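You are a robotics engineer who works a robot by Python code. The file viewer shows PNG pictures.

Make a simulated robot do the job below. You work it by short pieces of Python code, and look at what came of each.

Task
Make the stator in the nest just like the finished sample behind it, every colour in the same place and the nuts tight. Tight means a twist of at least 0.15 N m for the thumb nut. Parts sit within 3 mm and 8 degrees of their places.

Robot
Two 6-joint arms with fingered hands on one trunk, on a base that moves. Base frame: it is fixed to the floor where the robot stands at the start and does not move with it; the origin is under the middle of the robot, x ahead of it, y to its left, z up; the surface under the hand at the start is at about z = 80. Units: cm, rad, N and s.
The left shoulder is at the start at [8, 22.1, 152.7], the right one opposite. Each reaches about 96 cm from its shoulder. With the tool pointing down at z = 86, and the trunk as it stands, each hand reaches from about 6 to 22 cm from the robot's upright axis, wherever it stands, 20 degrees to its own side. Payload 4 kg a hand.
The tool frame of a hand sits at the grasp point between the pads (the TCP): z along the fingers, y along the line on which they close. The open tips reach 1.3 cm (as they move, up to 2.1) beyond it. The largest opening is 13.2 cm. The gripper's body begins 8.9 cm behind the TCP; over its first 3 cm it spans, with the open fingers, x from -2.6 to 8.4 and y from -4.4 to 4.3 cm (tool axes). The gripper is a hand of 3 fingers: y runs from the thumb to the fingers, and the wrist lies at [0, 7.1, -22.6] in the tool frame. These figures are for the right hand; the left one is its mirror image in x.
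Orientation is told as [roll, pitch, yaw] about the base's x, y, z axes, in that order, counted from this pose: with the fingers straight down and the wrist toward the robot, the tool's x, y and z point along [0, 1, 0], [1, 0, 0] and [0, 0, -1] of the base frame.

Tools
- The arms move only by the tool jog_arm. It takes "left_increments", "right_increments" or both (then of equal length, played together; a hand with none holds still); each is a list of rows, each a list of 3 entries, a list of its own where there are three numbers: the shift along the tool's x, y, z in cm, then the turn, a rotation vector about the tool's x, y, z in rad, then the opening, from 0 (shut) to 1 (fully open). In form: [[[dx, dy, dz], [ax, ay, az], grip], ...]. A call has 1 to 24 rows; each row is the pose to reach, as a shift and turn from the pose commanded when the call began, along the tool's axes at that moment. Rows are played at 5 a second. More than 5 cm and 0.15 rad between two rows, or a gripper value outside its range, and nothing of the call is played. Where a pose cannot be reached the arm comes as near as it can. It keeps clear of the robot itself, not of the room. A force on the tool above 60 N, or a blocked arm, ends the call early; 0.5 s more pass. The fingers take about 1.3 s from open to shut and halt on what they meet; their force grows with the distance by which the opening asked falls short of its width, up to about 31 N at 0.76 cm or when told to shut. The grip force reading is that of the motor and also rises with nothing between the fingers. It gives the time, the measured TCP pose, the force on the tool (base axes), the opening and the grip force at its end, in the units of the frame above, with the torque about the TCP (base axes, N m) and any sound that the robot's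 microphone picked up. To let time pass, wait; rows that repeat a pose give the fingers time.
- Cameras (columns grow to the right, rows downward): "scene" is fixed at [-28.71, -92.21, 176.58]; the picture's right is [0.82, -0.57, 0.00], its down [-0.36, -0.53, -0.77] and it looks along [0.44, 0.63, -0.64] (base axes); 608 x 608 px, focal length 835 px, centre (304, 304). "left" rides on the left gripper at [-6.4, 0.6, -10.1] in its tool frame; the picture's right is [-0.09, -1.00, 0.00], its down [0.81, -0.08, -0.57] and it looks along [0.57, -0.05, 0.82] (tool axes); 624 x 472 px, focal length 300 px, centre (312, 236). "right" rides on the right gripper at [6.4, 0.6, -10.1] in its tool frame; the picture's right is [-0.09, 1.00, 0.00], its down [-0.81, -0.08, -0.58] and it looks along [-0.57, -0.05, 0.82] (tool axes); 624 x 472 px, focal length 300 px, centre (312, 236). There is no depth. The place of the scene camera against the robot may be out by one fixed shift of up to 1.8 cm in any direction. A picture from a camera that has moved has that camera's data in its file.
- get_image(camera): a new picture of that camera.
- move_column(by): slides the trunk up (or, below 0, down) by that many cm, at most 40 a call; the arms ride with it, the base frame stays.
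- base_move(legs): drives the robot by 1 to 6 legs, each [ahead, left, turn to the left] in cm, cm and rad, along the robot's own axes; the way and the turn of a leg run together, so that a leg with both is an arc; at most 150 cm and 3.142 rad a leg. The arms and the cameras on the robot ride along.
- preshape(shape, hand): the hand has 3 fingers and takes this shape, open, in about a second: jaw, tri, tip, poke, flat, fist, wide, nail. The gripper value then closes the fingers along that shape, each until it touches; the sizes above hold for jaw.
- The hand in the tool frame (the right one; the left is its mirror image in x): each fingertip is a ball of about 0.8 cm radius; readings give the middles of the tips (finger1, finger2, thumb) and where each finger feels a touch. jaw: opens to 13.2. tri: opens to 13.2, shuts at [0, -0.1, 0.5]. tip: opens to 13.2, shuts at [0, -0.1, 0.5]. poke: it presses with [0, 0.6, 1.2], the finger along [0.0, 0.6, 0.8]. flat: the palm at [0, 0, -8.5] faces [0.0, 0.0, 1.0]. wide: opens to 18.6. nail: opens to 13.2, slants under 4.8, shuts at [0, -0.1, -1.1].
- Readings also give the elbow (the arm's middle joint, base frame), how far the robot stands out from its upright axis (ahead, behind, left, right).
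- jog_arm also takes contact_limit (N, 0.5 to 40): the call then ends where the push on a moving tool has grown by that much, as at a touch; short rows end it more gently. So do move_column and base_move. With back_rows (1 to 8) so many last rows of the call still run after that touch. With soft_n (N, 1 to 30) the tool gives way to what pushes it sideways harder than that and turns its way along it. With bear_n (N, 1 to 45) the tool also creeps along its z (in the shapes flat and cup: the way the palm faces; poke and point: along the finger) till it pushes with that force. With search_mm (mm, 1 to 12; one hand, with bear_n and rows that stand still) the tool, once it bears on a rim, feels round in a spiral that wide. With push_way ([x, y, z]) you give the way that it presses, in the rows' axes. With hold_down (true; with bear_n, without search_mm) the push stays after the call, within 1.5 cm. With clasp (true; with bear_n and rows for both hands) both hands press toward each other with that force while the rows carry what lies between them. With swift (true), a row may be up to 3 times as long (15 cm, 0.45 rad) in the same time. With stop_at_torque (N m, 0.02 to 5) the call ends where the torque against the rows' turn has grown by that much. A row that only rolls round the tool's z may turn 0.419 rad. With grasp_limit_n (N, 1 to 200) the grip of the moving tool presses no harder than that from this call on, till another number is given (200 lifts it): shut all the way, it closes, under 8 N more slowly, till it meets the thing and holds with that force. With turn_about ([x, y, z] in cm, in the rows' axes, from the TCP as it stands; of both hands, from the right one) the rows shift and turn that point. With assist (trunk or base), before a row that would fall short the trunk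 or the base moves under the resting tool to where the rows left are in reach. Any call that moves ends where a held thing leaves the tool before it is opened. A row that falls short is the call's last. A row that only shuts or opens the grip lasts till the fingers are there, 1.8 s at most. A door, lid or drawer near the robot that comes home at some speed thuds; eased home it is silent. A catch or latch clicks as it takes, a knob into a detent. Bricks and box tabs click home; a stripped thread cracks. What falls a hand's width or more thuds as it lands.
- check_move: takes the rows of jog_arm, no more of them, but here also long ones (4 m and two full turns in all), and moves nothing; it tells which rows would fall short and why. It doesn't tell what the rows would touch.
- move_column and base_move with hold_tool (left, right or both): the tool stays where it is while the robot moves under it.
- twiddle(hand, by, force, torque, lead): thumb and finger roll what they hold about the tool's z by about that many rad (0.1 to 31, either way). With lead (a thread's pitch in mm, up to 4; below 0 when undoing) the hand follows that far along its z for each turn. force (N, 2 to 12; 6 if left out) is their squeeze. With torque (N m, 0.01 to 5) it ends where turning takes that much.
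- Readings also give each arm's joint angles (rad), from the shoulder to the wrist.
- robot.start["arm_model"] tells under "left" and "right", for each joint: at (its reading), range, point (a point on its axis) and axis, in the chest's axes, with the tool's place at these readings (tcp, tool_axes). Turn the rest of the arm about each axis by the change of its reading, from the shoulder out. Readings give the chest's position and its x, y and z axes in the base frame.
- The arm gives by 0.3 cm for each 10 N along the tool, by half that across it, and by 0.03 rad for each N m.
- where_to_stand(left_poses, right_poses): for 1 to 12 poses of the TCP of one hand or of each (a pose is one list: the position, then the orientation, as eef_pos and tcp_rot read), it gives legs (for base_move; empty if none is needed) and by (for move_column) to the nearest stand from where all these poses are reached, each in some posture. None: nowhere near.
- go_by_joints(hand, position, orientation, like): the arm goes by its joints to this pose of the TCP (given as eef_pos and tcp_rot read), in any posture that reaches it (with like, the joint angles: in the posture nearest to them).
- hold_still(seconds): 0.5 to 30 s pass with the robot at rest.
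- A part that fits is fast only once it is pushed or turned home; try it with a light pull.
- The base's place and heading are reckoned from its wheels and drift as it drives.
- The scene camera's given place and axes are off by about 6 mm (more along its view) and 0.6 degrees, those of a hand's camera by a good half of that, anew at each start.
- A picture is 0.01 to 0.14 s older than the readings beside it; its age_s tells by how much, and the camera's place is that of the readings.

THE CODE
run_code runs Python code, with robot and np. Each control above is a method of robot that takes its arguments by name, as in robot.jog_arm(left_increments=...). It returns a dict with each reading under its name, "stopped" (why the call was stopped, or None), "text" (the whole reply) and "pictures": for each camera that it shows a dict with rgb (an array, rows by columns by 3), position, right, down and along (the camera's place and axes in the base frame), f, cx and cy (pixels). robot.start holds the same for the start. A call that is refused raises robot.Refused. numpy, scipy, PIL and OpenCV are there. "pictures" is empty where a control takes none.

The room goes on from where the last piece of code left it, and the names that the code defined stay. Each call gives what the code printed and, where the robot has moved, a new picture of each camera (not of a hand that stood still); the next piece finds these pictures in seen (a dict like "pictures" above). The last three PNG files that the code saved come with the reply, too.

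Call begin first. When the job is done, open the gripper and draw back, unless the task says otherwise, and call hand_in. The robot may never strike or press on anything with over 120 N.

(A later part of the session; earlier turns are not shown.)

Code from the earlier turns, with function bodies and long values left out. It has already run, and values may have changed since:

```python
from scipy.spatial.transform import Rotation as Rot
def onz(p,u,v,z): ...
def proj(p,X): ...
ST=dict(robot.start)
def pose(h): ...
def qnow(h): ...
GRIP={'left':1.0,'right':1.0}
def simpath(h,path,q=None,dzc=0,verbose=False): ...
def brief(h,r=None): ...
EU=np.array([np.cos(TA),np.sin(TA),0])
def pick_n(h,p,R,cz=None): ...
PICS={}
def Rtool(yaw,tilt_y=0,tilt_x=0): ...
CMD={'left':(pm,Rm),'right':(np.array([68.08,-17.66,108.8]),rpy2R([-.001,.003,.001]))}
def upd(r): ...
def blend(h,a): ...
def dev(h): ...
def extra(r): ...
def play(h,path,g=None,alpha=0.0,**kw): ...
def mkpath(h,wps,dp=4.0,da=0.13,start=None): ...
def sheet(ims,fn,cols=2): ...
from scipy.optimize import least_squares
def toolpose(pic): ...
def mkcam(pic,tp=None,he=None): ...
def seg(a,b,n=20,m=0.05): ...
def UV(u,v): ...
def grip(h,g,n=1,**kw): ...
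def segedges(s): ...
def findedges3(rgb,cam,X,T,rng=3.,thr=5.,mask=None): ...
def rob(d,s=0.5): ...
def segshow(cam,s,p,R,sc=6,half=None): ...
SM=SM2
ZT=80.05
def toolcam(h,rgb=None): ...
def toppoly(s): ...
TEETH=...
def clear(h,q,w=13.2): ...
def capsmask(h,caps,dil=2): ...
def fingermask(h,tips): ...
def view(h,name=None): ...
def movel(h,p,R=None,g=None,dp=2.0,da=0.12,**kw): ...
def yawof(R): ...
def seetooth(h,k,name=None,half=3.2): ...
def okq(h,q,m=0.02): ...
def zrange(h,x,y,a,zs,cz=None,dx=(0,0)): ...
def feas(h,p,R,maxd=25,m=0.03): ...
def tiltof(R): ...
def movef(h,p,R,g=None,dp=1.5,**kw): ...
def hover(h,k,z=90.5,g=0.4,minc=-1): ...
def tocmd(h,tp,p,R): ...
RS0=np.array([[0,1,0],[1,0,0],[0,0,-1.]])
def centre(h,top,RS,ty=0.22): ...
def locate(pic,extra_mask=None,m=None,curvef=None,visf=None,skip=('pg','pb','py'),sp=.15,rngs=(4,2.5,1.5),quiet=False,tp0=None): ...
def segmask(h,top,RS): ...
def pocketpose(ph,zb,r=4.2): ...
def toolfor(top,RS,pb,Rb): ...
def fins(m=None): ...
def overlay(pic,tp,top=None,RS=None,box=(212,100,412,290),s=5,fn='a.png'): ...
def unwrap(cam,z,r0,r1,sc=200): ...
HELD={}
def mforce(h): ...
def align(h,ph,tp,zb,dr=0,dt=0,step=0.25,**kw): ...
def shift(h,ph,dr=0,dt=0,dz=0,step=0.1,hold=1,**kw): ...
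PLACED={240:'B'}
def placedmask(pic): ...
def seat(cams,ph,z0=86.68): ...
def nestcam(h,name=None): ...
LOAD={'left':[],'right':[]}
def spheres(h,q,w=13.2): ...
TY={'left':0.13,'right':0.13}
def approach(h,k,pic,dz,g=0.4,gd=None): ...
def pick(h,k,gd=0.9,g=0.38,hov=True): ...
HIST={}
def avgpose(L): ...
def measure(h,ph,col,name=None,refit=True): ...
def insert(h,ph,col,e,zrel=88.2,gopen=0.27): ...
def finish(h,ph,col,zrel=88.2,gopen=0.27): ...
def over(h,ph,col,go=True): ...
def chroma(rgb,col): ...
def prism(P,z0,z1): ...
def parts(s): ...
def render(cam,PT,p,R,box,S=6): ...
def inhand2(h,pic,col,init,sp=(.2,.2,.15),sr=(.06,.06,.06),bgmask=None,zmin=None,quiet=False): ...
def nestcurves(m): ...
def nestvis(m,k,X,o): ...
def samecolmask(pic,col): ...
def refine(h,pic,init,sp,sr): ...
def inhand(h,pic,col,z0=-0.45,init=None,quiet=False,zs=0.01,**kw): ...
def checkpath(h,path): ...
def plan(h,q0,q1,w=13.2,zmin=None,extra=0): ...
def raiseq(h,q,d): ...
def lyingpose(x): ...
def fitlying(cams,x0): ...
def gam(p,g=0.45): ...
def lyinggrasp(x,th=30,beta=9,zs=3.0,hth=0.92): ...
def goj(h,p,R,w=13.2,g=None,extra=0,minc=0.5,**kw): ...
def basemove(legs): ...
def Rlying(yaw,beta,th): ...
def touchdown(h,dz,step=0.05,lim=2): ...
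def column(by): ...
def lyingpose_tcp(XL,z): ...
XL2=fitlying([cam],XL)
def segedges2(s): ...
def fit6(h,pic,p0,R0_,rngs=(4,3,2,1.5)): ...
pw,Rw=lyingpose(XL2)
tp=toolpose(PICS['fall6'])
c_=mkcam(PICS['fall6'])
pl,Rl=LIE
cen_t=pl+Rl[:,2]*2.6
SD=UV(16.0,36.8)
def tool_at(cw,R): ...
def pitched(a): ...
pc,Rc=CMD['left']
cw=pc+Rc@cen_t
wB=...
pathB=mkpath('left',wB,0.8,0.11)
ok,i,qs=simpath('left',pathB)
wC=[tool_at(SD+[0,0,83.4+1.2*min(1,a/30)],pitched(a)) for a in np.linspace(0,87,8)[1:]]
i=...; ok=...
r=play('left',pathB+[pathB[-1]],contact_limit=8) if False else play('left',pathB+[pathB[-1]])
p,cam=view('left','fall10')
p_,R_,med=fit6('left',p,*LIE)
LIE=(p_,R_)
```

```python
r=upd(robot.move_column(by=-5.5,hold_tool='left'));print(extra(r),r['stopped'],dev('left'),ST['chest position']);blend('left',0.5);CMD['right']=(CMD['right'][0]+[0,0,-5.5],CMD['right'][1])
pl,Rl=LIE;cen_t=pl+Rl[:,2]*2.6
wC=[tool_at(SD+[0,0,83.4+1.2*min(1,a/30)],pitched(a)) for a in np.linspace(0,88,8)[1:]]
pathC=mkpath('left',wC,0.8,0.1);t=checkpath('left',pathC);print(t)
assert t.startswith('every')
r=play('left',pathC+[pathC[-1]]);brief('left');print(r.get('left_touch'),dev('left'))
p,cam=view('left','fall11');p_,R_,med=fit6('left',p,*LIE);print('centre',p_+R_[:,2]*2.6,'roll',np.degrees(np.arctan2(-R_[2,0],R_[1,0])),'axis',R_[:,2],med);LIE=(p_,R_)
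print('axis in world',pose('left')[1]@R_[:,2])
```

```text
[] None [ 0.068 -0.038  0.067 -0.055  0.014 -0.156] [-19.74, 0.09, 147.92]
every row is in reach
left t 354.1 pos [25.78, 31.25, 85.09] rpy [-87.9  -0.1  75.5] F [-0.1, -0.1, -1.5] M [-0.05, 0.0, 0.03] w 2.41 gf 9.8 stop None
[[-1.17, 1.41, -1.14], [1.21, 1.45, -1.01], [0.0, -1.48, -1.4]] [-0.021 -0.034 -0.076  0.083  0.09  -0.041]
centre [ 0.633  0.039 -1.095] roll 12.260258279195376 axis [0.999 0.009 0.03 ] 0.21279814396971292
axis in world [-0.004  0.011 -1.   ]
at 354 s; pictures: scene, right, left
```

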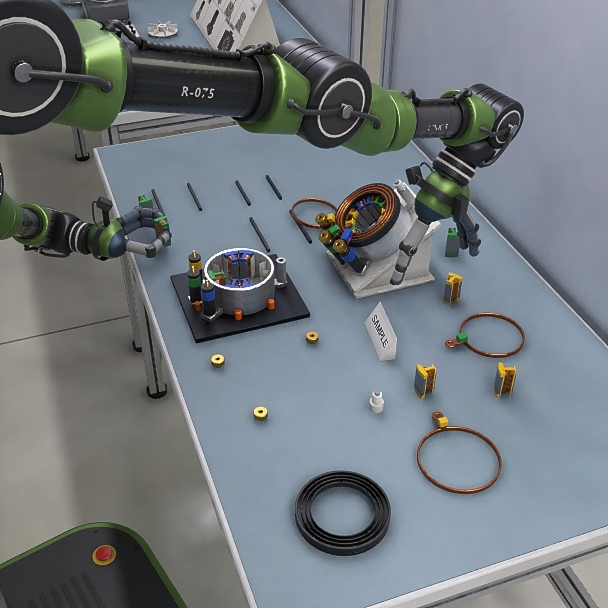

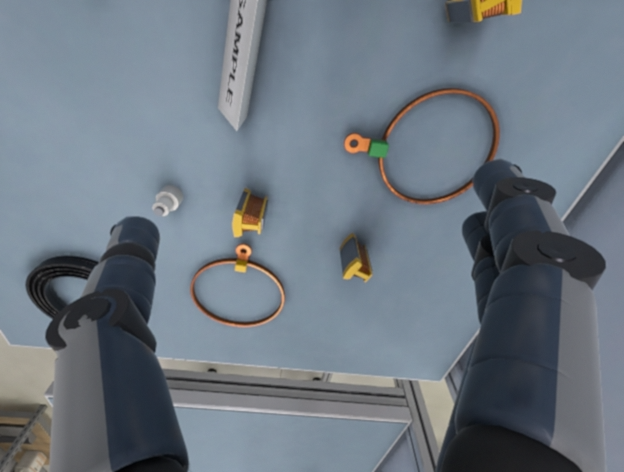

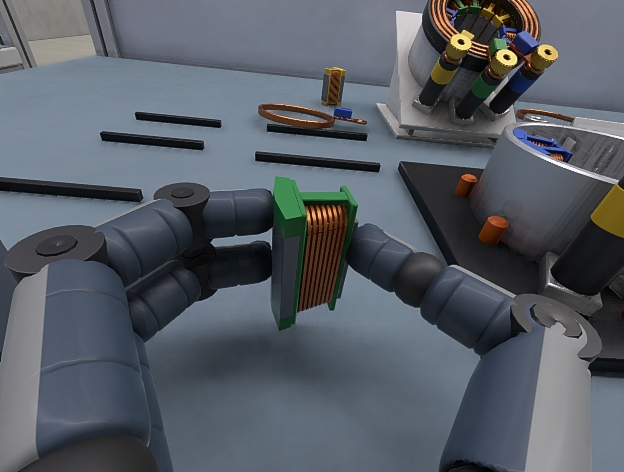

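```python
movel('left',CMD['left'][0]+[0,0,-1.4],dp=0.4,contact_limit=3)
r=play('left',mkpath('left',[(CMD['left'][0]+[0,0,-0.8],CMD['left'][1])],0.06),contact_limit=2);brief('left');print(r.get('left_touch'))
if r['stopped']:
    grip('left',0.33);brief('left')
    movel('left',CMD['left'][0]-EU*1.0+[0,0,6],dp=1.0)
```

```text
>> ["stopped in row 14 (left hand): the force on the tool changed by as much as was asked; the commanded pose now lies on the row's line, as far along as the tool got"]
  stop/dev: stopped in row 14 (left hand): the force on the tool changed by as much as was asked; the commanded pose now lies on the row's line, as far along as the tool got [ 0.059 -0.144  0.144  0.015  0.286 -0.042]
left t 358.7 pos [25.86, 31.14, 83.11] rpy [-87.7   0.1  75.5] F [-0.5, 0.2, 0.3] M [-0.04, 0.0, -0.01] w 2.45 gf 9.4 stop stopped in row 14 (left hand): the force on the tool changed by as much as was asked; the commanded pose now lies on the row's line, as far along as the tool got
[[-1.22, 1.46, -1.09], [1.21, 1.36, -1.14], [-0.02, -1.45, -1.34]]
left t 359.9 pos [25.86, 31.11, 83.1] rpy [-87.7   0.1  75.5] F [0.0, 0.4, 0.2] M [0.0, 0.01, -0.01] w 4.29 gf 0.0 stop None
at 362 s; pictures: scene, left
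```

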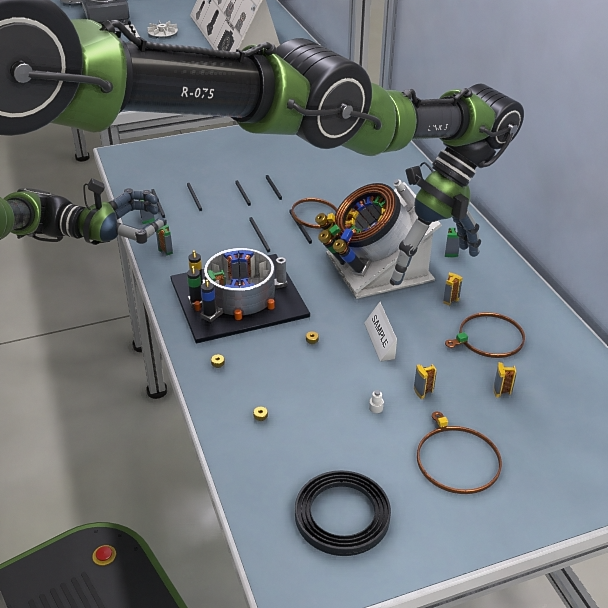

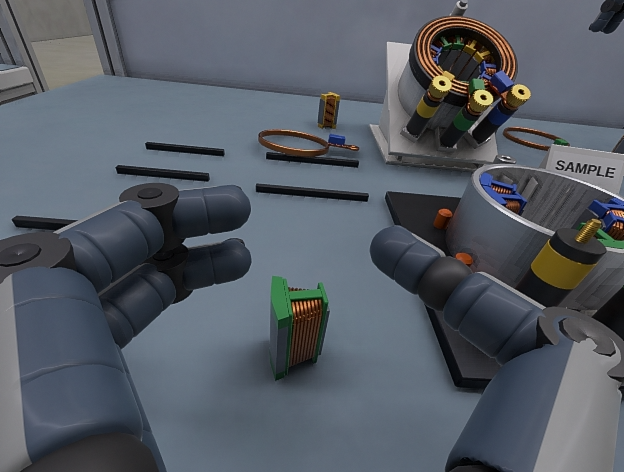

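```python
column(10.4)
r=upd(robot.preshape(shape='jaw',hand='left'));GRIP['left']=1.0
TEETH['g2']=('G',SD[0],SD[1],88)
def pick(h,k,gd=1.15,g=0.38,hov=True,zup=95.3):
    col=TEETH[k][0]
    p,cam,im=hover(h,k,g=g) if hov else seetooth(h,k)
    p,cam,im=approach(h,k,p,1.9,g,gd)
    p,cam,im=approach(h,k,p,0,g,gd)
    z0=-(gd-.47)
    top,RS,im0=inhand(h,p,col,z0)
    for it in range(3):
        for j in range(2):
            if abs(top[0]-TX[h])>0.1 or abs(top[1]-TY[h])>0.1 or (it>0 and j==0):
                centre(h,top-[TX[h],0,0],RS,TY[h]);p,cam=view(h);top,RS,im0=inhand(h,p,col,z0)
        grip(h,0.0,grasp_limit_n=12);print('w',ST[h+'_grip_width'],'gf',ST[h+'_grip_force'],ST.get(h+'_touch'))
        p,cam=view(h,k+'_grip');top,RS,im1=inhand(h,p,col,top[2])
        rv=np.degrees(Rot.from_matrix(RS@RS0.T).as_rotvec())
        if np.abs(rv).max()<2.0 and 2.1<ST[h+'_grip_width']<2.9: break
        print('regrip');grip(h,0.3);p,cam=view(h);top,RS,im0=inhand(h,p,col,z0)
    else: raise Exception('bad grip')
    pc,Rc=CMD[h]
    movef(h,pc+[0,0,1.2],Rc,dp=0.4)
    p,cam=view(h);t2,R2,im2=inhand(h,p,col,init=(top,RS));sheet([im0,im2],'a.png')
    assert np.linalg.norm(t2-top)<0.2 and Rot.from_matrix(R2@RS.T).magnitude()<0.045,'moved in the grip'
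    HELD[h]=(t2,R2);HIST[h]=[(t2,R2)]
    LOAD[h]=[((0,0,3.2),1.7)]
    r=movef(h,np.r_[pc[:2],zup],Rc,dp=1.2);assert not r['stopped']
TX={'left':0.03,'right':0.0}
pick('left','g2')
p,tp,e=over('left',210,'G')
```

```text
chest z 158.17 [-0.015  0.028 -0.133] [-0.122 -0.087 -0.098]
tilt 0.0 dev [ 0.018 -0.05   0.077  0.034 -0.202  0.205]
g2 at [24.762 31.468] 87.8 score 0.94 (113, np.float64(0.14719409874660608)) zt 80.01 in tool [ 0.011 -0.107  5.292] dyaw -0.46
g2 at [24.732 31.551] 87.7 score 0.91 (110, np.float64(0.2236952353391624)) zt 80.04 in tool [0.003 0.156 1.15 ] dyaw -0.03
g2 at [24.755 31.503] 87.7 score 0.89 (111, np.float64(0.20941903100116888)) zt 80.02 in tool [ 0.057  0.15  -0.694] dyaw -0.04
in hand: top [ 0.071  0.151 -0.65 ] foot [0.071 0.177 4.551] rot [-0.284  0.     0.415] med 0.19 (colour foot [0.108 0.157 4.547] )
w 2.24 gf 12.0 [[-1.06, 1.34, 0.47], [1.15, 1.36, 0.53], [-0.09, -1.29, 0.39]]
in hand: top [ 0.094  0.227 -0.69 ] foot [0.096 0.142 4.511] rot [0.932 0.02  0.497] med 0.28 (colour foot [0.147 0.115 4.529] )
in hand: top [ 0.083  0.226 -0.697] foot [0.083 0.111 4.503] rot [ 1.267 -0.01   0.66 ] med 0.27 (colour foot [0.135 0.088 4.501] )
in hand: top [ 0.035  0.182 -0.747] foot [0.13  0.094 4.453] rot [0.975 1.038 0.429] med 0.25 (colour foot [0.186 0.112 4.493] )
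foot: rad -0.080 tan -0.018 z 87.62 rot [ 0.24  -0.011 -0.014] | seen-cmd [-0.071 -0.046  0.104] | foot in hand [0.112 0.094 4.421]
foot: rad 0.039 tan -0.010 z 86.99 rot [ 0.203 -0.154 -0.105] | seen-cmd [-0.005 -0.06  -0.039] | foot in hand [0.108 0.133 4.432]
foot: rad 0.008 tan 0.073 z 86.37 rot [-0.493 -0.    -0.115] | seen-cmd [-0.046  0.106  0.004] | foot in hand [0.108 0.133 4.432]
at 385 s; pictures: scene, right, left, a.png, c.png
```

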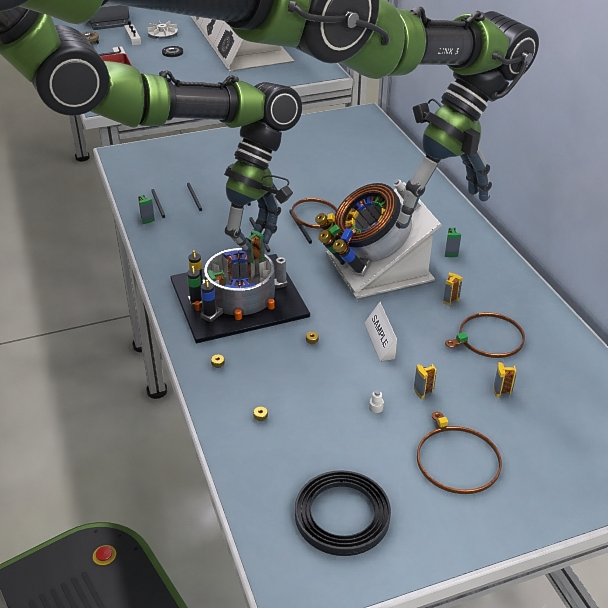

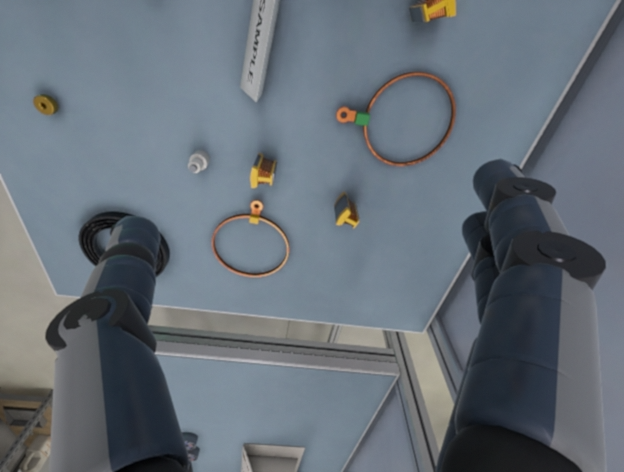

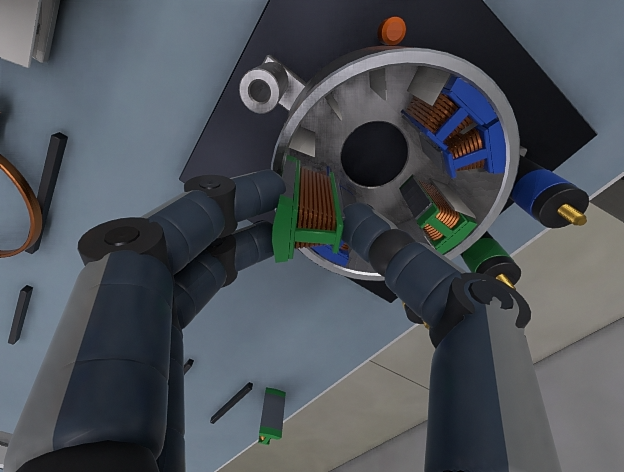

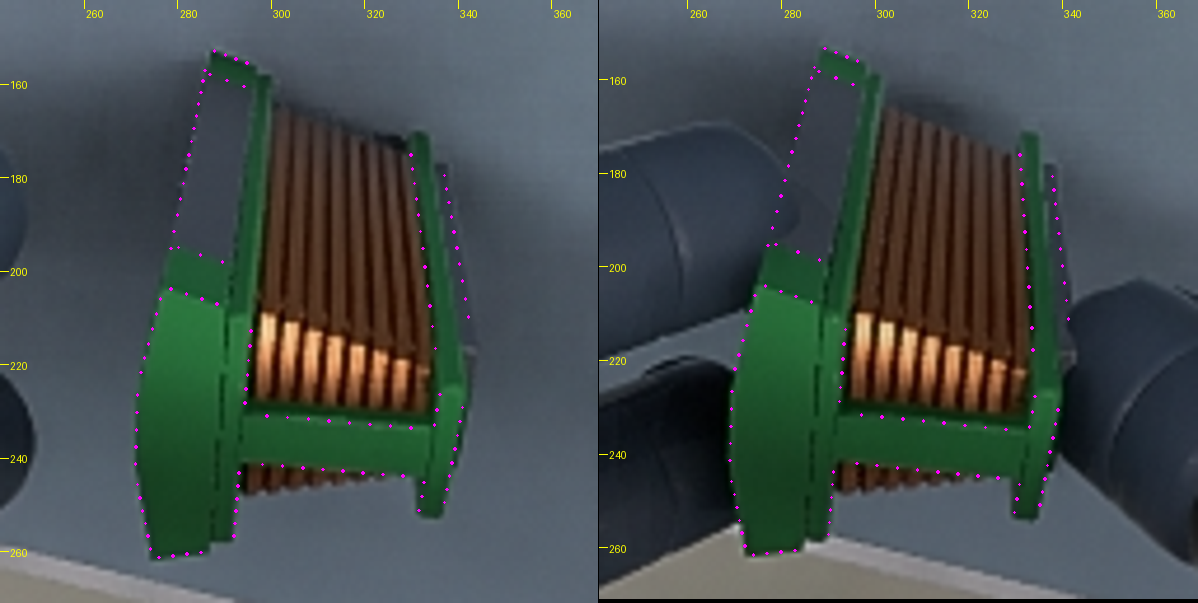

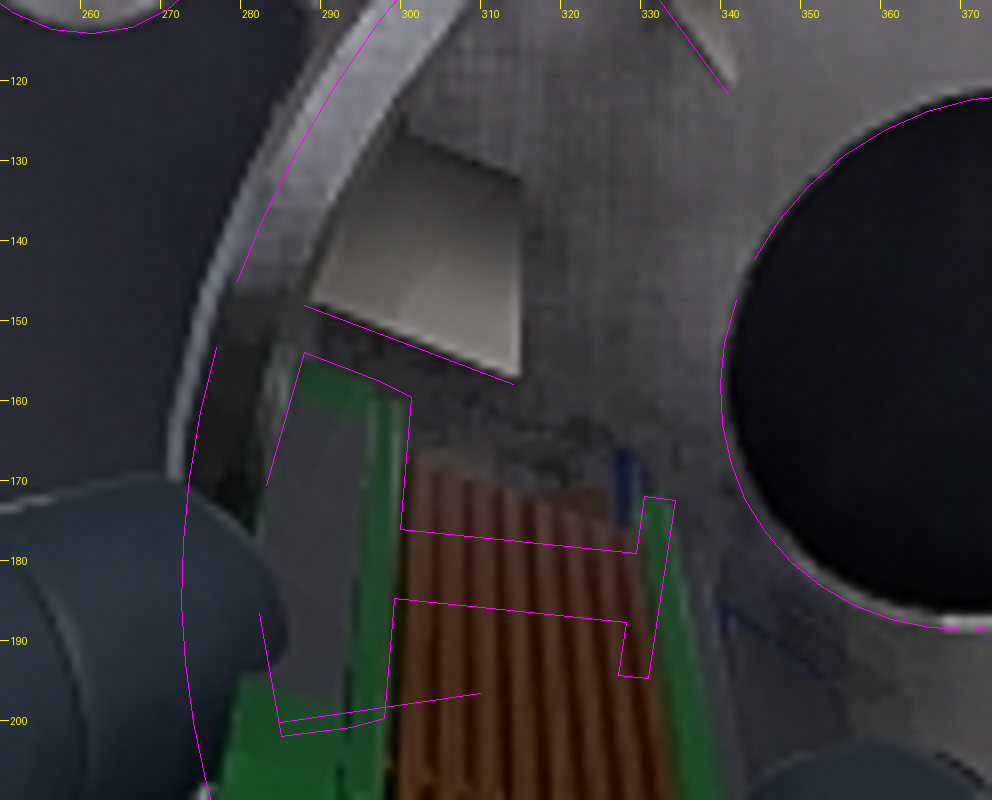

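```python
ok=insert('left',210,'G',e,zrel=88.35)
if ok:
    pick('left','g1')
    p,tp,e=over('left',30,'G')
```

```text
z 90.72 F(rad,tan,z) -0.2 -0.2 -1.3 None
foot: rad -0.005 tan -0.010 z 86.31 rot [-0.562 -0.01  -0.136] | seen-cmd [-0.036  0.031 -0.061] | foot in hand [0.108 0.133 4.432]
  z 90.04 F(rad,tan,z) -0.5 0.3 -1.7 None
  z 88.28 F(rad,tan,z) -1.2 -0.2 -1.1 None
released: w 3.37 F [-0.8, -0.5, -0.2]
pocket 210: radial -0.03 tang -0.03 top z 86.63 turn 0.3 (score 100/134)
tilt 0.0 dev [ 0.105  0.147  0.098 -0.04   0.004 -0.019]
g1 at [26.414 43.76 ] -92.7 score 0.93 (111, np.float64(0.15753028058290433)) zt 80.03 in tool [-0.125 -0.196  5.304] dyaw 3.35
g1 at [26.421 43.853] -92.4 score 0.93 (111, np.float64(0.2679873037642584)) zt 80.07 in tool [ 0.106 -0.099  1.09 ] dyaw 0.14
g1 at [26.324 43.901] -92.3 score 0.92 (108, np.float64(0.3513485902147887)) zt 80.05 in tool [-0.167  0.059 -0.67 ] dyaw 0.19
in hand: top [-0.179  0.063 -0.68 ] foot [-0.127  0.048  4.521] rot [0.161 0.569 0.265] med 0.25 (colour foot [-0.088  0.046  4.563] )
in hand: top [ 0.057  0.21  -0.652] foot [0.074 0.212 4.549] rot [-0.025  0.178  0.439] med 0.22 (colour foot [0.109 0.199 4.564] )
w 2.36 gf 12.0 [[-1.11, 1.15, 0.59], [1.13, 1.35, 0.42], [0.02, -1.4, 0.34]]
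in hand: top [ 0.094  0.056 -0.703] foot [ 0.11  -0.007  4.498] rot [0.686 0.18  0.154] med 0.26 (colour foot [ 0.147 -0.021  4.535] )
in hand: top [ 0.091  0.065 -0.689] foot [ 0.111 -0.063  4.511] rot [1.411 0.224 0.032] med 0.23 (colour foot [ 0.146 -0.075  4.5  ] )
in hand: top [ 0.08   0.063 -0.713] foot [ 0.099 -0.084  4.486] rot [1.619 0.205 0.06 ] med 0.32 (colour foot [ 0.151 -0.095  4.533] )
foot: rad 0.041 tan 0.132 z 87.37 rot [-0.216  0.247  0.034] | seen-cmd [-0.021 -0.162 -0.136] | foot in hand [ 0.086 -0.101  4.474]
foot: rad 0.026 tan 0.020 z 87.22 rot [ 0.148 -0.163  0.082] | seen-cmd [-0.061 -0.187  0.013] | foot in hand [ 0.086 -0.098  4.469]
foot: rad 0.067 tan 0.011 z 86.36 rot [ 0.125 -0.103  0.085] | seen-cmd [-0.141 -0.209  0.005] | foot in hand [ 0.086 -0.098  4.469]
at 418 s; pictures: scene, left, b.png, a.png, c.png
```

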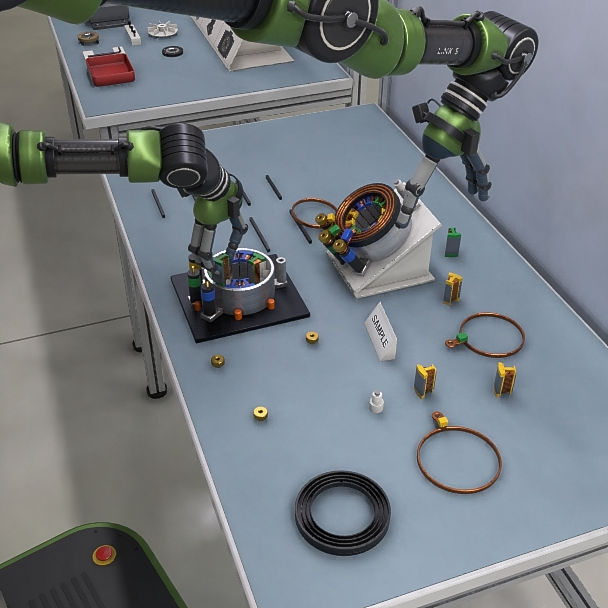

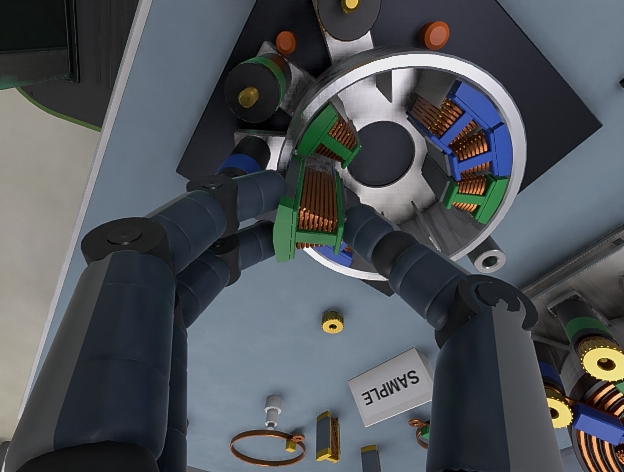

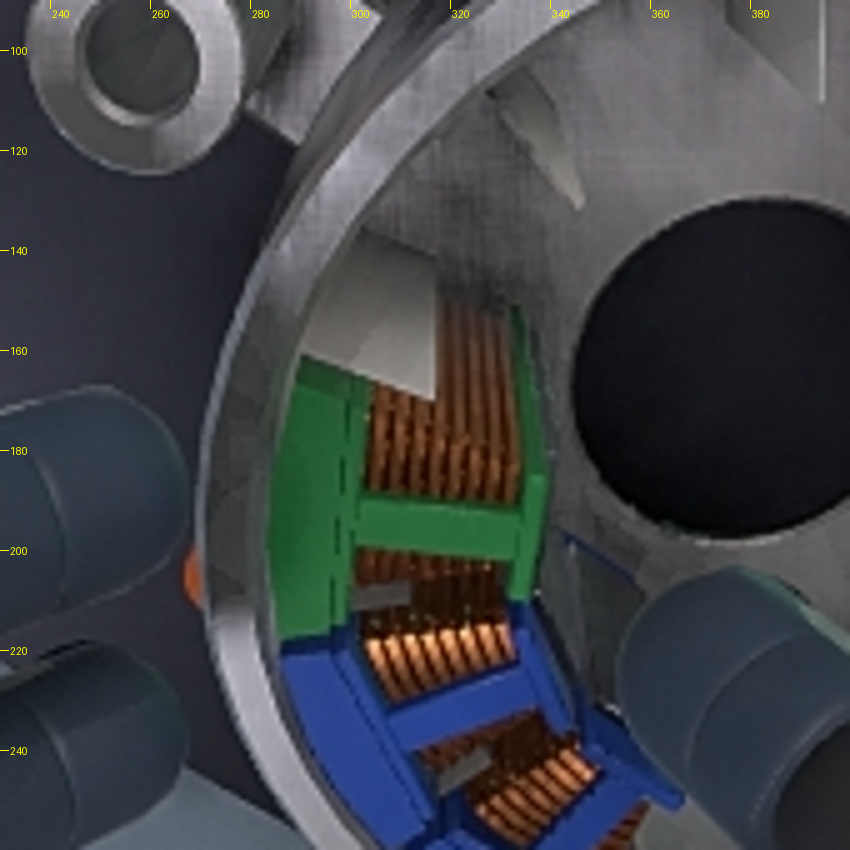

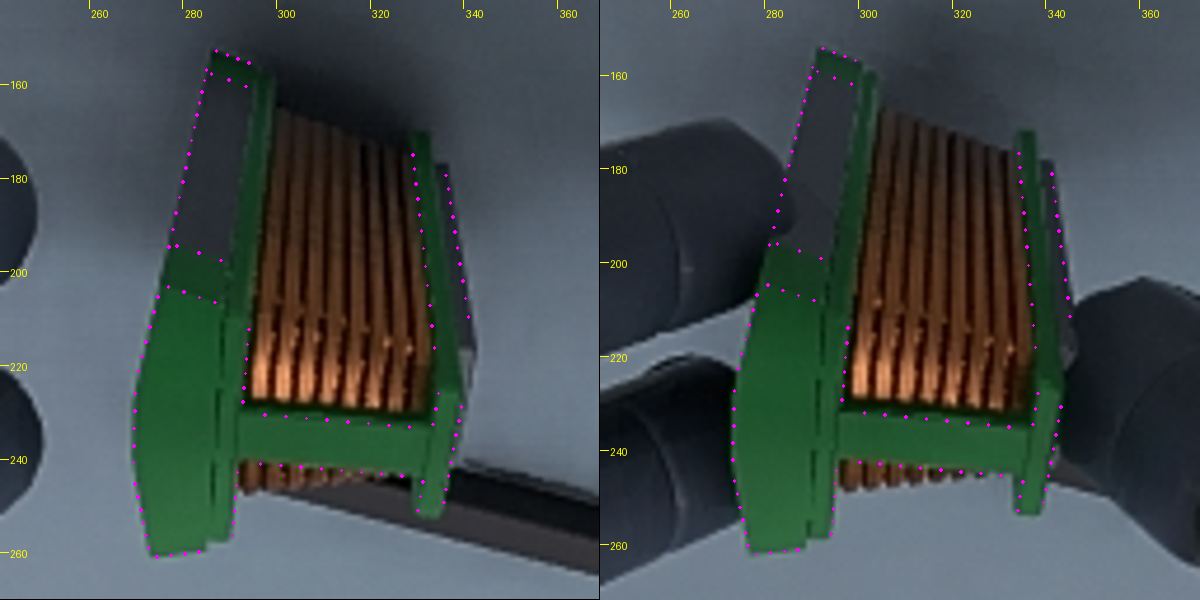

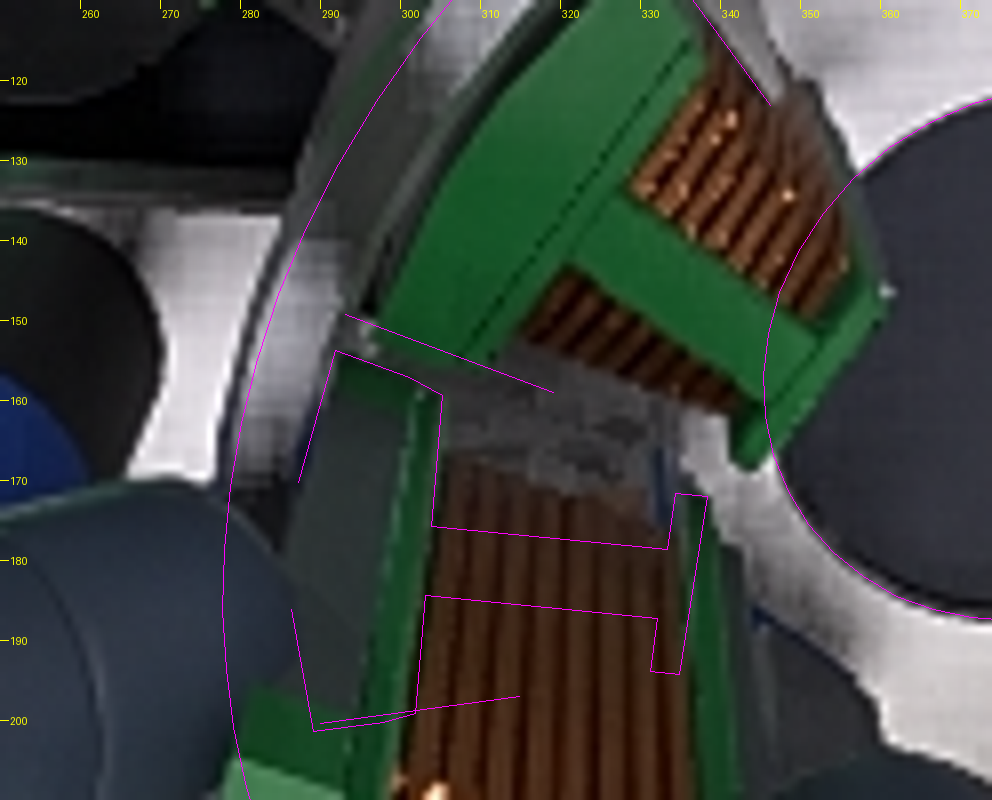

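```python
ok=insert('left',30,'G',e,zrel=89.15,gopen=0.24)
c=nestcam('left')
for ph in PLACED: seat([c],ph)
```

```text
z 90.74 F(rad,tan,z) -0.1 -0.1 -1.1 None
foot: rad 0.008 tan 0.041 z 86.36 rot [ 0.149 -0.138  0.04 ] | seen-cmd [-0.103 -0.25  -0.016] | foot in hand [ 0.086 -0.098  4.469]
  z 90.11 F(rad,tan,z) -0.1 -0.1 -1.6 None
  z 89.16 F(rad,tan,z) 0.2 0.4 -1.4 None
released: w 3.13 F [0.2, -0.8, -0.4]
pocket 30: radial -0.07 tang -0.03 top z 86.73 turn 0.1 (score 109/134)
pocket 240: radial -0.03 tang 0.11 top z 86.88 turn -0.3 (score 52/67)
pocket 270: radial -0.05 tang 0.02 top z 86.72 turn 0.6 (score 56/67)
pocket 0: radial -0.05 tang -0.04 top z 86.71 turn 0.0 (score 57/67)
pocket 90: radial -0.00 tang -0.07 top z 86.77 turn -0.3 (score 52/56)
pocket 60: radial 0.09 tang 0.03 top z 86.52 turn -0.4 (score 53/66)
pocket 210: radial -0.03 tang -0.02 top z 86.65 turn -0.4 (score 62/67)
pocket 30: radial -0.07 tang -0.03 top z 86.72 turn -0.0 (score 57/67)
at 426 s; pictures: scene, left, b.png
```

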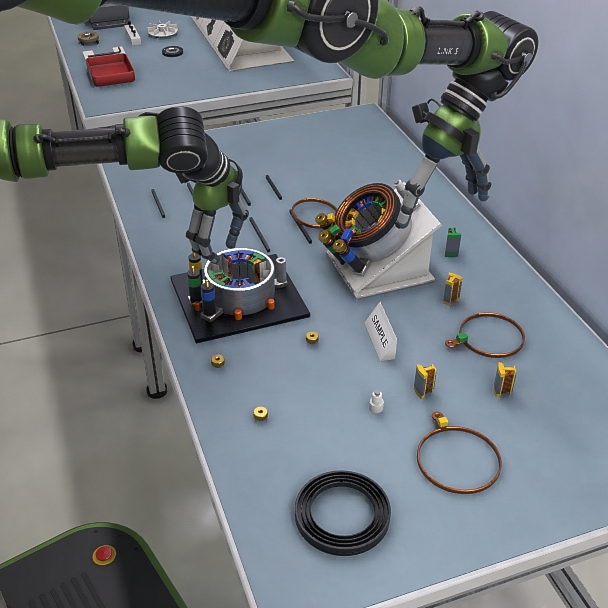

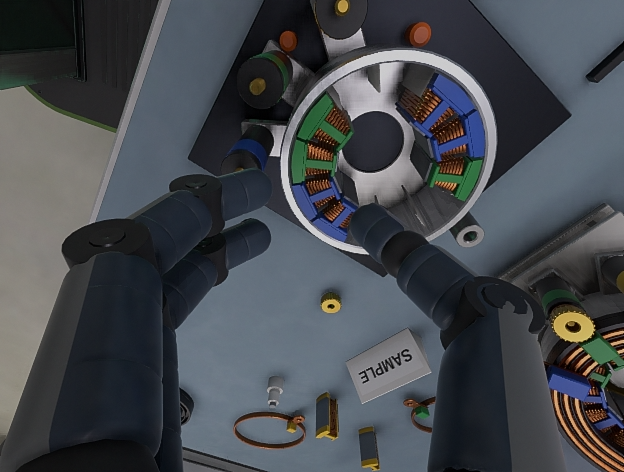

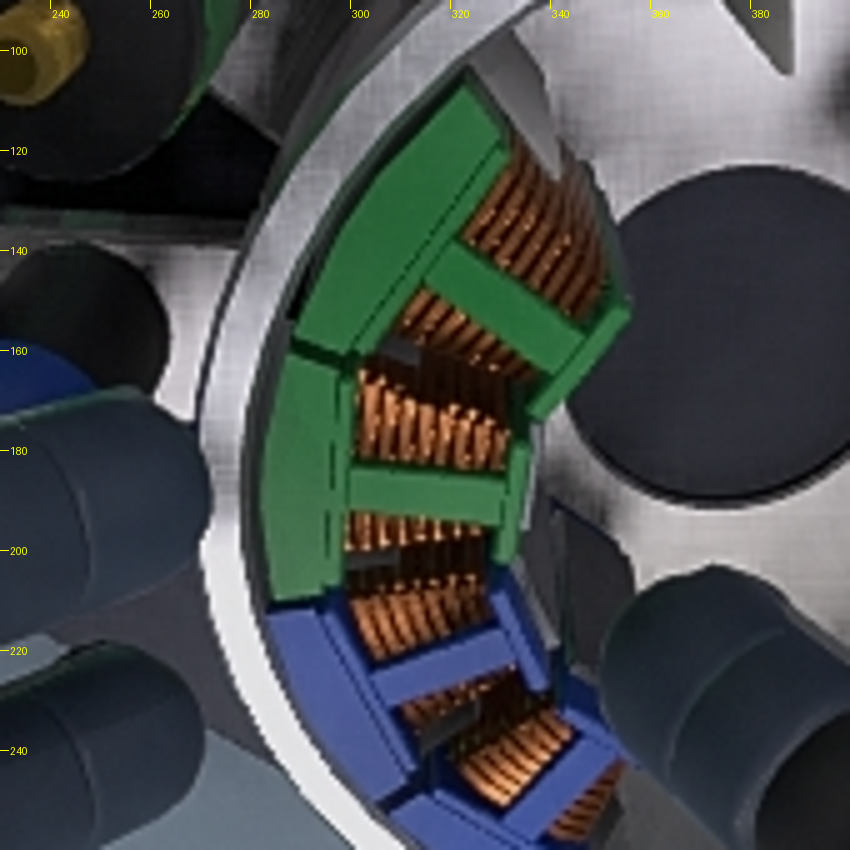

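```python
def park(h,P,yaw):
    P=np.array(P,float);goj(h,P,feas(h,P,Rtool(yaw),40),extra=1)
movef('left',CMD['left'][0]+[0,0,4],CMD['left'][1])
park('left',(20,40,108),-130)
print(qnow('right'));blend('right',1.0)
P=np.array([22,-22,108.]);print(pick_n('right',P,Rtool(150)),pick_n('right',P,Rtool(-130)))
park('right',P,150)
basemove([[20,0,0]])
```

```text
[-0.066  1.084  0.227  0.047 -2.009  0.07 ]
[-0.128 -0.221  2.188 -0.406 -1.395 -2.539] [ 0.176 -0.171  2.143  0.592 -1.577  2.218]
Traceback (most recent call last):
  File "code81", line 8, in <module>
    park('right',P,150)
    ~~~~^^^^^^^^^^^^^^^
  File "code81", line 3, in park
    P=np.array(P,float);goj(h,P,feas(h,P,Rtool(yaw),40),extra=1)
                        ~~~^^^^^^^^^^^^^^^^^^^^^^^^^^^^^^^^^^^^^
  File "code65", line 7, in goj
    t=checkpath(h,path);assert t.startswith('every row'),t
                               ~~~~~~~~~~~~^^^^^^^^^^^^^
AssertionError: right hand would fall short: row 1 (row 1: joint 5 at its end (1 is at the shoulder); short by 0.8 cm and 0.07 rad; another posture of the arm reaches the last pose; with assist the robot looks for a place from which the rows are in reach)
at 430 s; pictures: scene, left
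```

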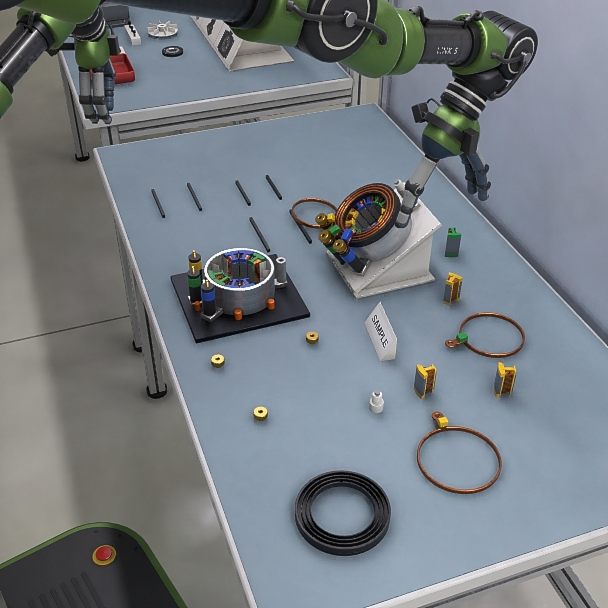

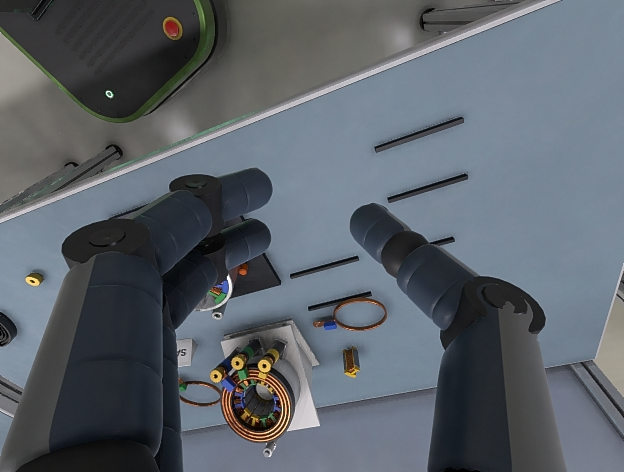

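```python
pc,Rc=CMD['right'];R=Rot.from_euler('y',-18,degrees=True).as_matrix()@Rc
W=pc+Rc@[0,7.1,-22.6];P2=W+[-4,0,-1]-R@[0,7.1,-22.6];print(P2)
path=mkpath('right',[(P2,R)],3,.1);t=checkpath('right',path);print(t)
if t.startswith('every'):
    play('right',path,alpha=.3);print(qnow('right'),dev('right'))
    park('right',(22,-22,108),150)
    basemove([[20,0,0]])
```

```text
[ 51.006 -17.68  106.625]
right hand would fall short: row 2, 3 (row 2: joint 5 at its end (1 is at the shoulder); short by 0.9 cm and 0.105 rad; another posture of the arm reaches the last pose; with assist the robot looks for a place from which the rows are in reach)
at 430 s; pictures: scene
```

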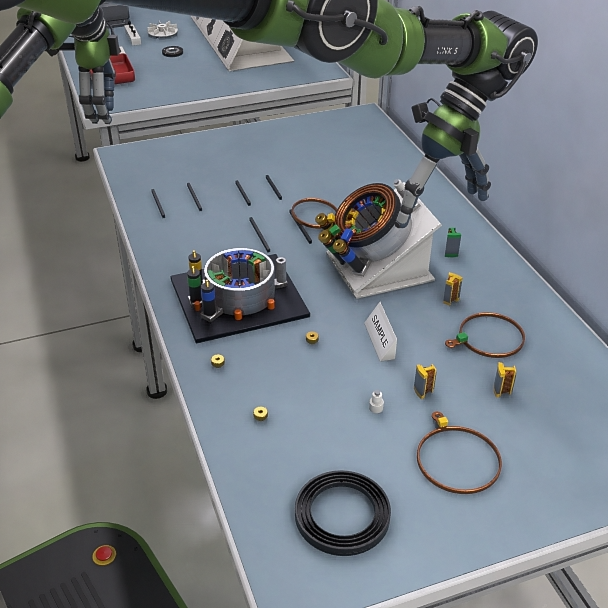

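```python
pc,Rc=CMD['right'];W=pc+Rc@[0,7.1,-22.6];path=[]
for a_ in np.linspace(0,24,5)[1:]:
    R=Rot.from_euler('y',-a_,degrees=True).as_matrix()@Rc;path.append((W-R@[0,7.1,-22.6],R))
t=checkpath('right',path);print(t,path[-1][0])
if t.startswith('every'):
    play('right',path,alpha=.3);print(qnow('right'),dev('right'))
    park('right',(22,-22,108),150)
    basemove([[20,0,0]])
```

```text
every row is in reach [ 57.481 -17.68  107.767]
[-0.066  1.089  0.211  0.021 -1.573  0.063] [ 0.041  0.035  0.212  0.02  -0.286  0.013]
[] [-0.01, -0.19, -0.012] [ -0.17  -0.09 158.33] None
left [-0.11  -0.349  0.03   0.01  -0.106 -0.118]
right [ 0.014  0.06   0.118  0.085  0.087 -0.074]
at 441 s; pictures: scene, right, left
```

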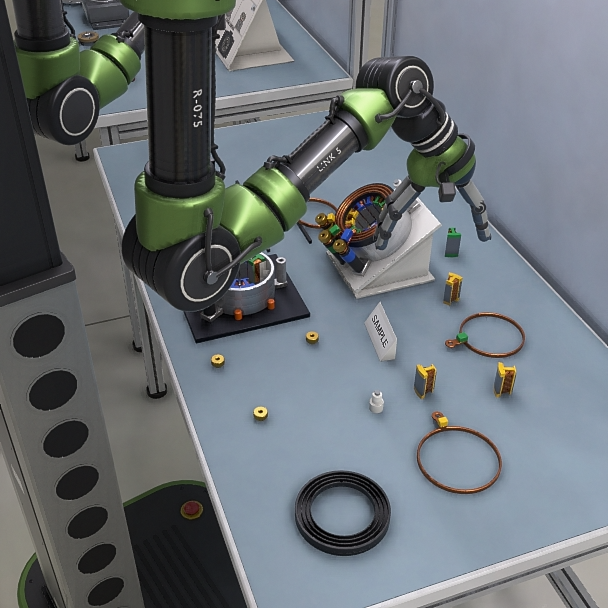

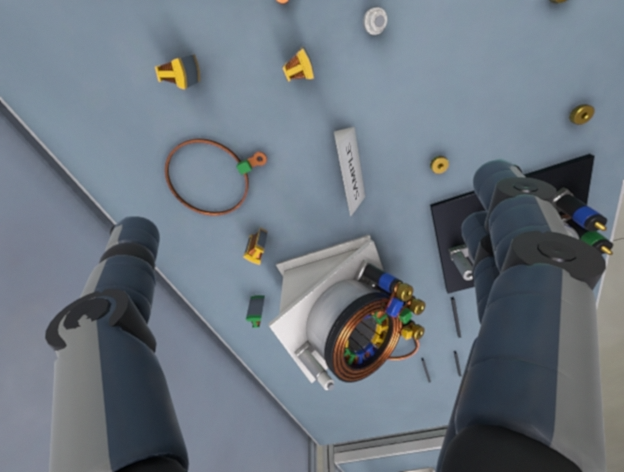

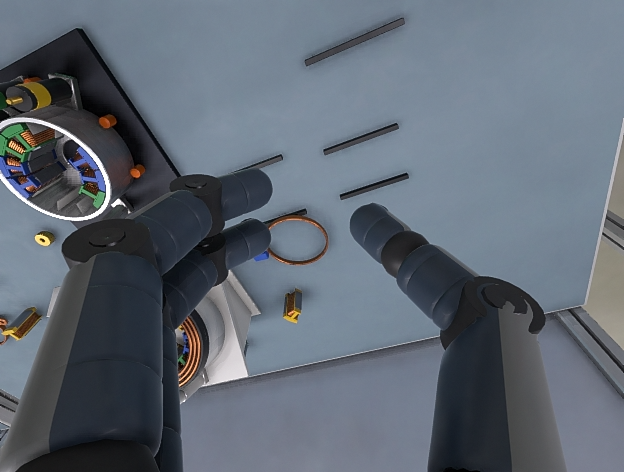

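```python
TEETH['y4']=('Y',65.3,17.63,-69.8)
def survey(h,k,czs,zs=(84.5,86.5,90.5,95.3)):
    col,x,y,a=TEETH[k];c0=list(ST['chest position'])
    for cz in czs:
        ST['chest position']=[c0[0],c0[1],cz];s=''
        for z in zs:
            try:
                P=np.array([x,y,z]);R=feas(h,P,Rtool(a));q=pick_n(h,P,R);c=clear(h,q,5);s+=' | z%.0f tilt %.0f q3 %.2f w%.1f s%.1f'%(z,tiltof(R),q[2],c['wall'],c['sample'])
            except Exception as ex: s+=' | z%.0f --'%z
        print(h,k,cz,s)
    ST['chest position']=c0
survey('left','y4',(146,144,142,140));survey('right','g4',(146,143,140,137));survey('right','y1',(148,147,146,145,144,142))
```

```text
left y4 146  | z84 -- | z86 tilt 0 q3 0.44 w10.8 s2.0 | z90 tilt 0 q3 0.74 w10.8 s2.2 | z95 tilt 0 q3 0.93 w10.8 s3.4
left y4 144  | z84 tilt 0 q3 0.44 w10.8 s1.2 | z86 tilt 0 q3 0.62 w10.8 s2.0 | z90 tilt 0 q3 0.83 w10.8 s2.2 | z95 tilt 2 q3 1.06 w11.7 s3.4
left y4 142  | z84 tilt 0 q3 0.62 w10.8 s1.2 | z86 tilt 0 q3 0.74 w10.8 s2.0 | z90 tilt 0 q3 0.90 w10.8 s2.2 | z95 tilt 6 q3 1.21 w13.6 s3.4
left y4 140  | z84 tilt 0 q3 0.74 w10.8 s1.2 | z86 tilt 0 q3 0.83 w10.8 s2.0 | z90 tilt 0 q3 0.98 w11.0 s2.2 | z95 tilt 9 q3 1.32 w14.9 s3.3
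right g4 146  | z84 -- | z86 tilt 0 q3 0.54 w3.9 s2.9 | z90 tilt 0 q3 0.79 w3.9 s3.1 | z95 tilt 0 q3 0.97 w3.9 s3.7
right g4 143  | z84 tilt 0 q3 0.62 w3.9 s1.9 | z86 tilt 0 q3 0.74 w3.9 s2.9 | z90 tilt 0 q3 0.91 w3.9 s3.1 | z95 tilt 0 q3 1.06 w3.9 s3.7
right g4 140  | z84 tilt 0 q3 0.79 w3.9 s1.9 | z86 tilt 0 q3 0.87 w3.9 s2.9 | z90 tilt 0 q3 1.01 w3.9 s3.1 | z95 tilt 0 q3 1.13 w3.9 s3.7
right g4 137  | z84 tilt 0 q3 0.91 w3.9 s1.9 | z86 tilt 0 q3 0.98 w3.9 s2.9 | z90 tilt 0 q3 1.09 w3.9 s3.1 | z95 tilt 0 q3 1.19 w3.9 s3.7
right y1 148  | z84 -- | z86 -- | z90 tilt 21 q3 1.27 w14.8 s2.0 | z95 --
right y1 147  | z84 -- | z86 tilt 0 q3 0.39 w7.1 s-0.6 | z90 tilt 24 q3 1.34 w15.2 s2.1 | z95 --
right y1 146  | z84 -- | z86 tilt 15 q3 1.08 w12.6 s1.0 | z90 -- | z95 --
right y1 145  | z84 tilt 0 q3 0.39 w7.1 s-0.6 | z86 tilt 19 q3 1.19 w13.9 s1.3 | z90 -- | z95 --
right y1 144  | z84 tilt 15 q3 1.08 w12.6 s-0.1 | z86 tilt 21 q3 1.27 w14.8 s1.5 | z90 -- | z95 --
right y1 142  | z84 tilt 21 q3 1.27 w14.8 s0.1 | z86 -- | z90 -- | z95 --
at 441 s; pictures: none, as the robot has not moved
```

```python
column(-15)
pick('left','y4',zup=95.5)
```

```text
chest z 143.37 [ 0.152 -0.108  0.083] [ 0.087 -0.092  0.039]
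tilt 0.0 dev [-0.077 -0.084  0.119  0.103 -0.048 -0.071]
y4 at [65.078 17.693] -69.3 score 0.93 (110, np.float64(0.16156544723765354)) zt 80.02 in tool [-0.123 -0.163  5.342] dyaw 0.59
y4 at [64.994 17.803] -69.4 score 0.93 (111, np.float64(0.2168377826991111)) zt 80.04 in tool [-0.103 -0.12   1.143] dyaw 0.02
y4 at [64.95  17.797] -69.0 score 0.92 (110, np.float64(0.21754277711730002)) zt 80.06 in tool [-0.041  0.153 -0.703] dyaw 0.45
in hand: top [-0.04   0.155 -0.714] foot [-0.028  0.159  4.487] rot [-0.044  0.129 -0.44 ] med 0.18 (colour foot [0.04  0.172 4.551] )
w 2.16 gf 12.0 [[-1.11, 1.51, 0.51], [1.13, 1.3, 0.53], [-0.11, -1.24, 0.4]]
in hand: top [-0.008  0.245 -0.77 ] foot [-0.012  0.136  4.43 ] rot [ 1.199 -0.048  0.307] med 0.19 (colour foot [0.045 0.148 4.475] )
in hand: top [-0.026  0.251 -0.777] foot [0.001 0.121 4.423] rot [1.435 0.302 0.146] med 0.22 (colour foot [0.054 0.152 4.433] )
at 456 s; pictures: scene, right, left, a.png
```

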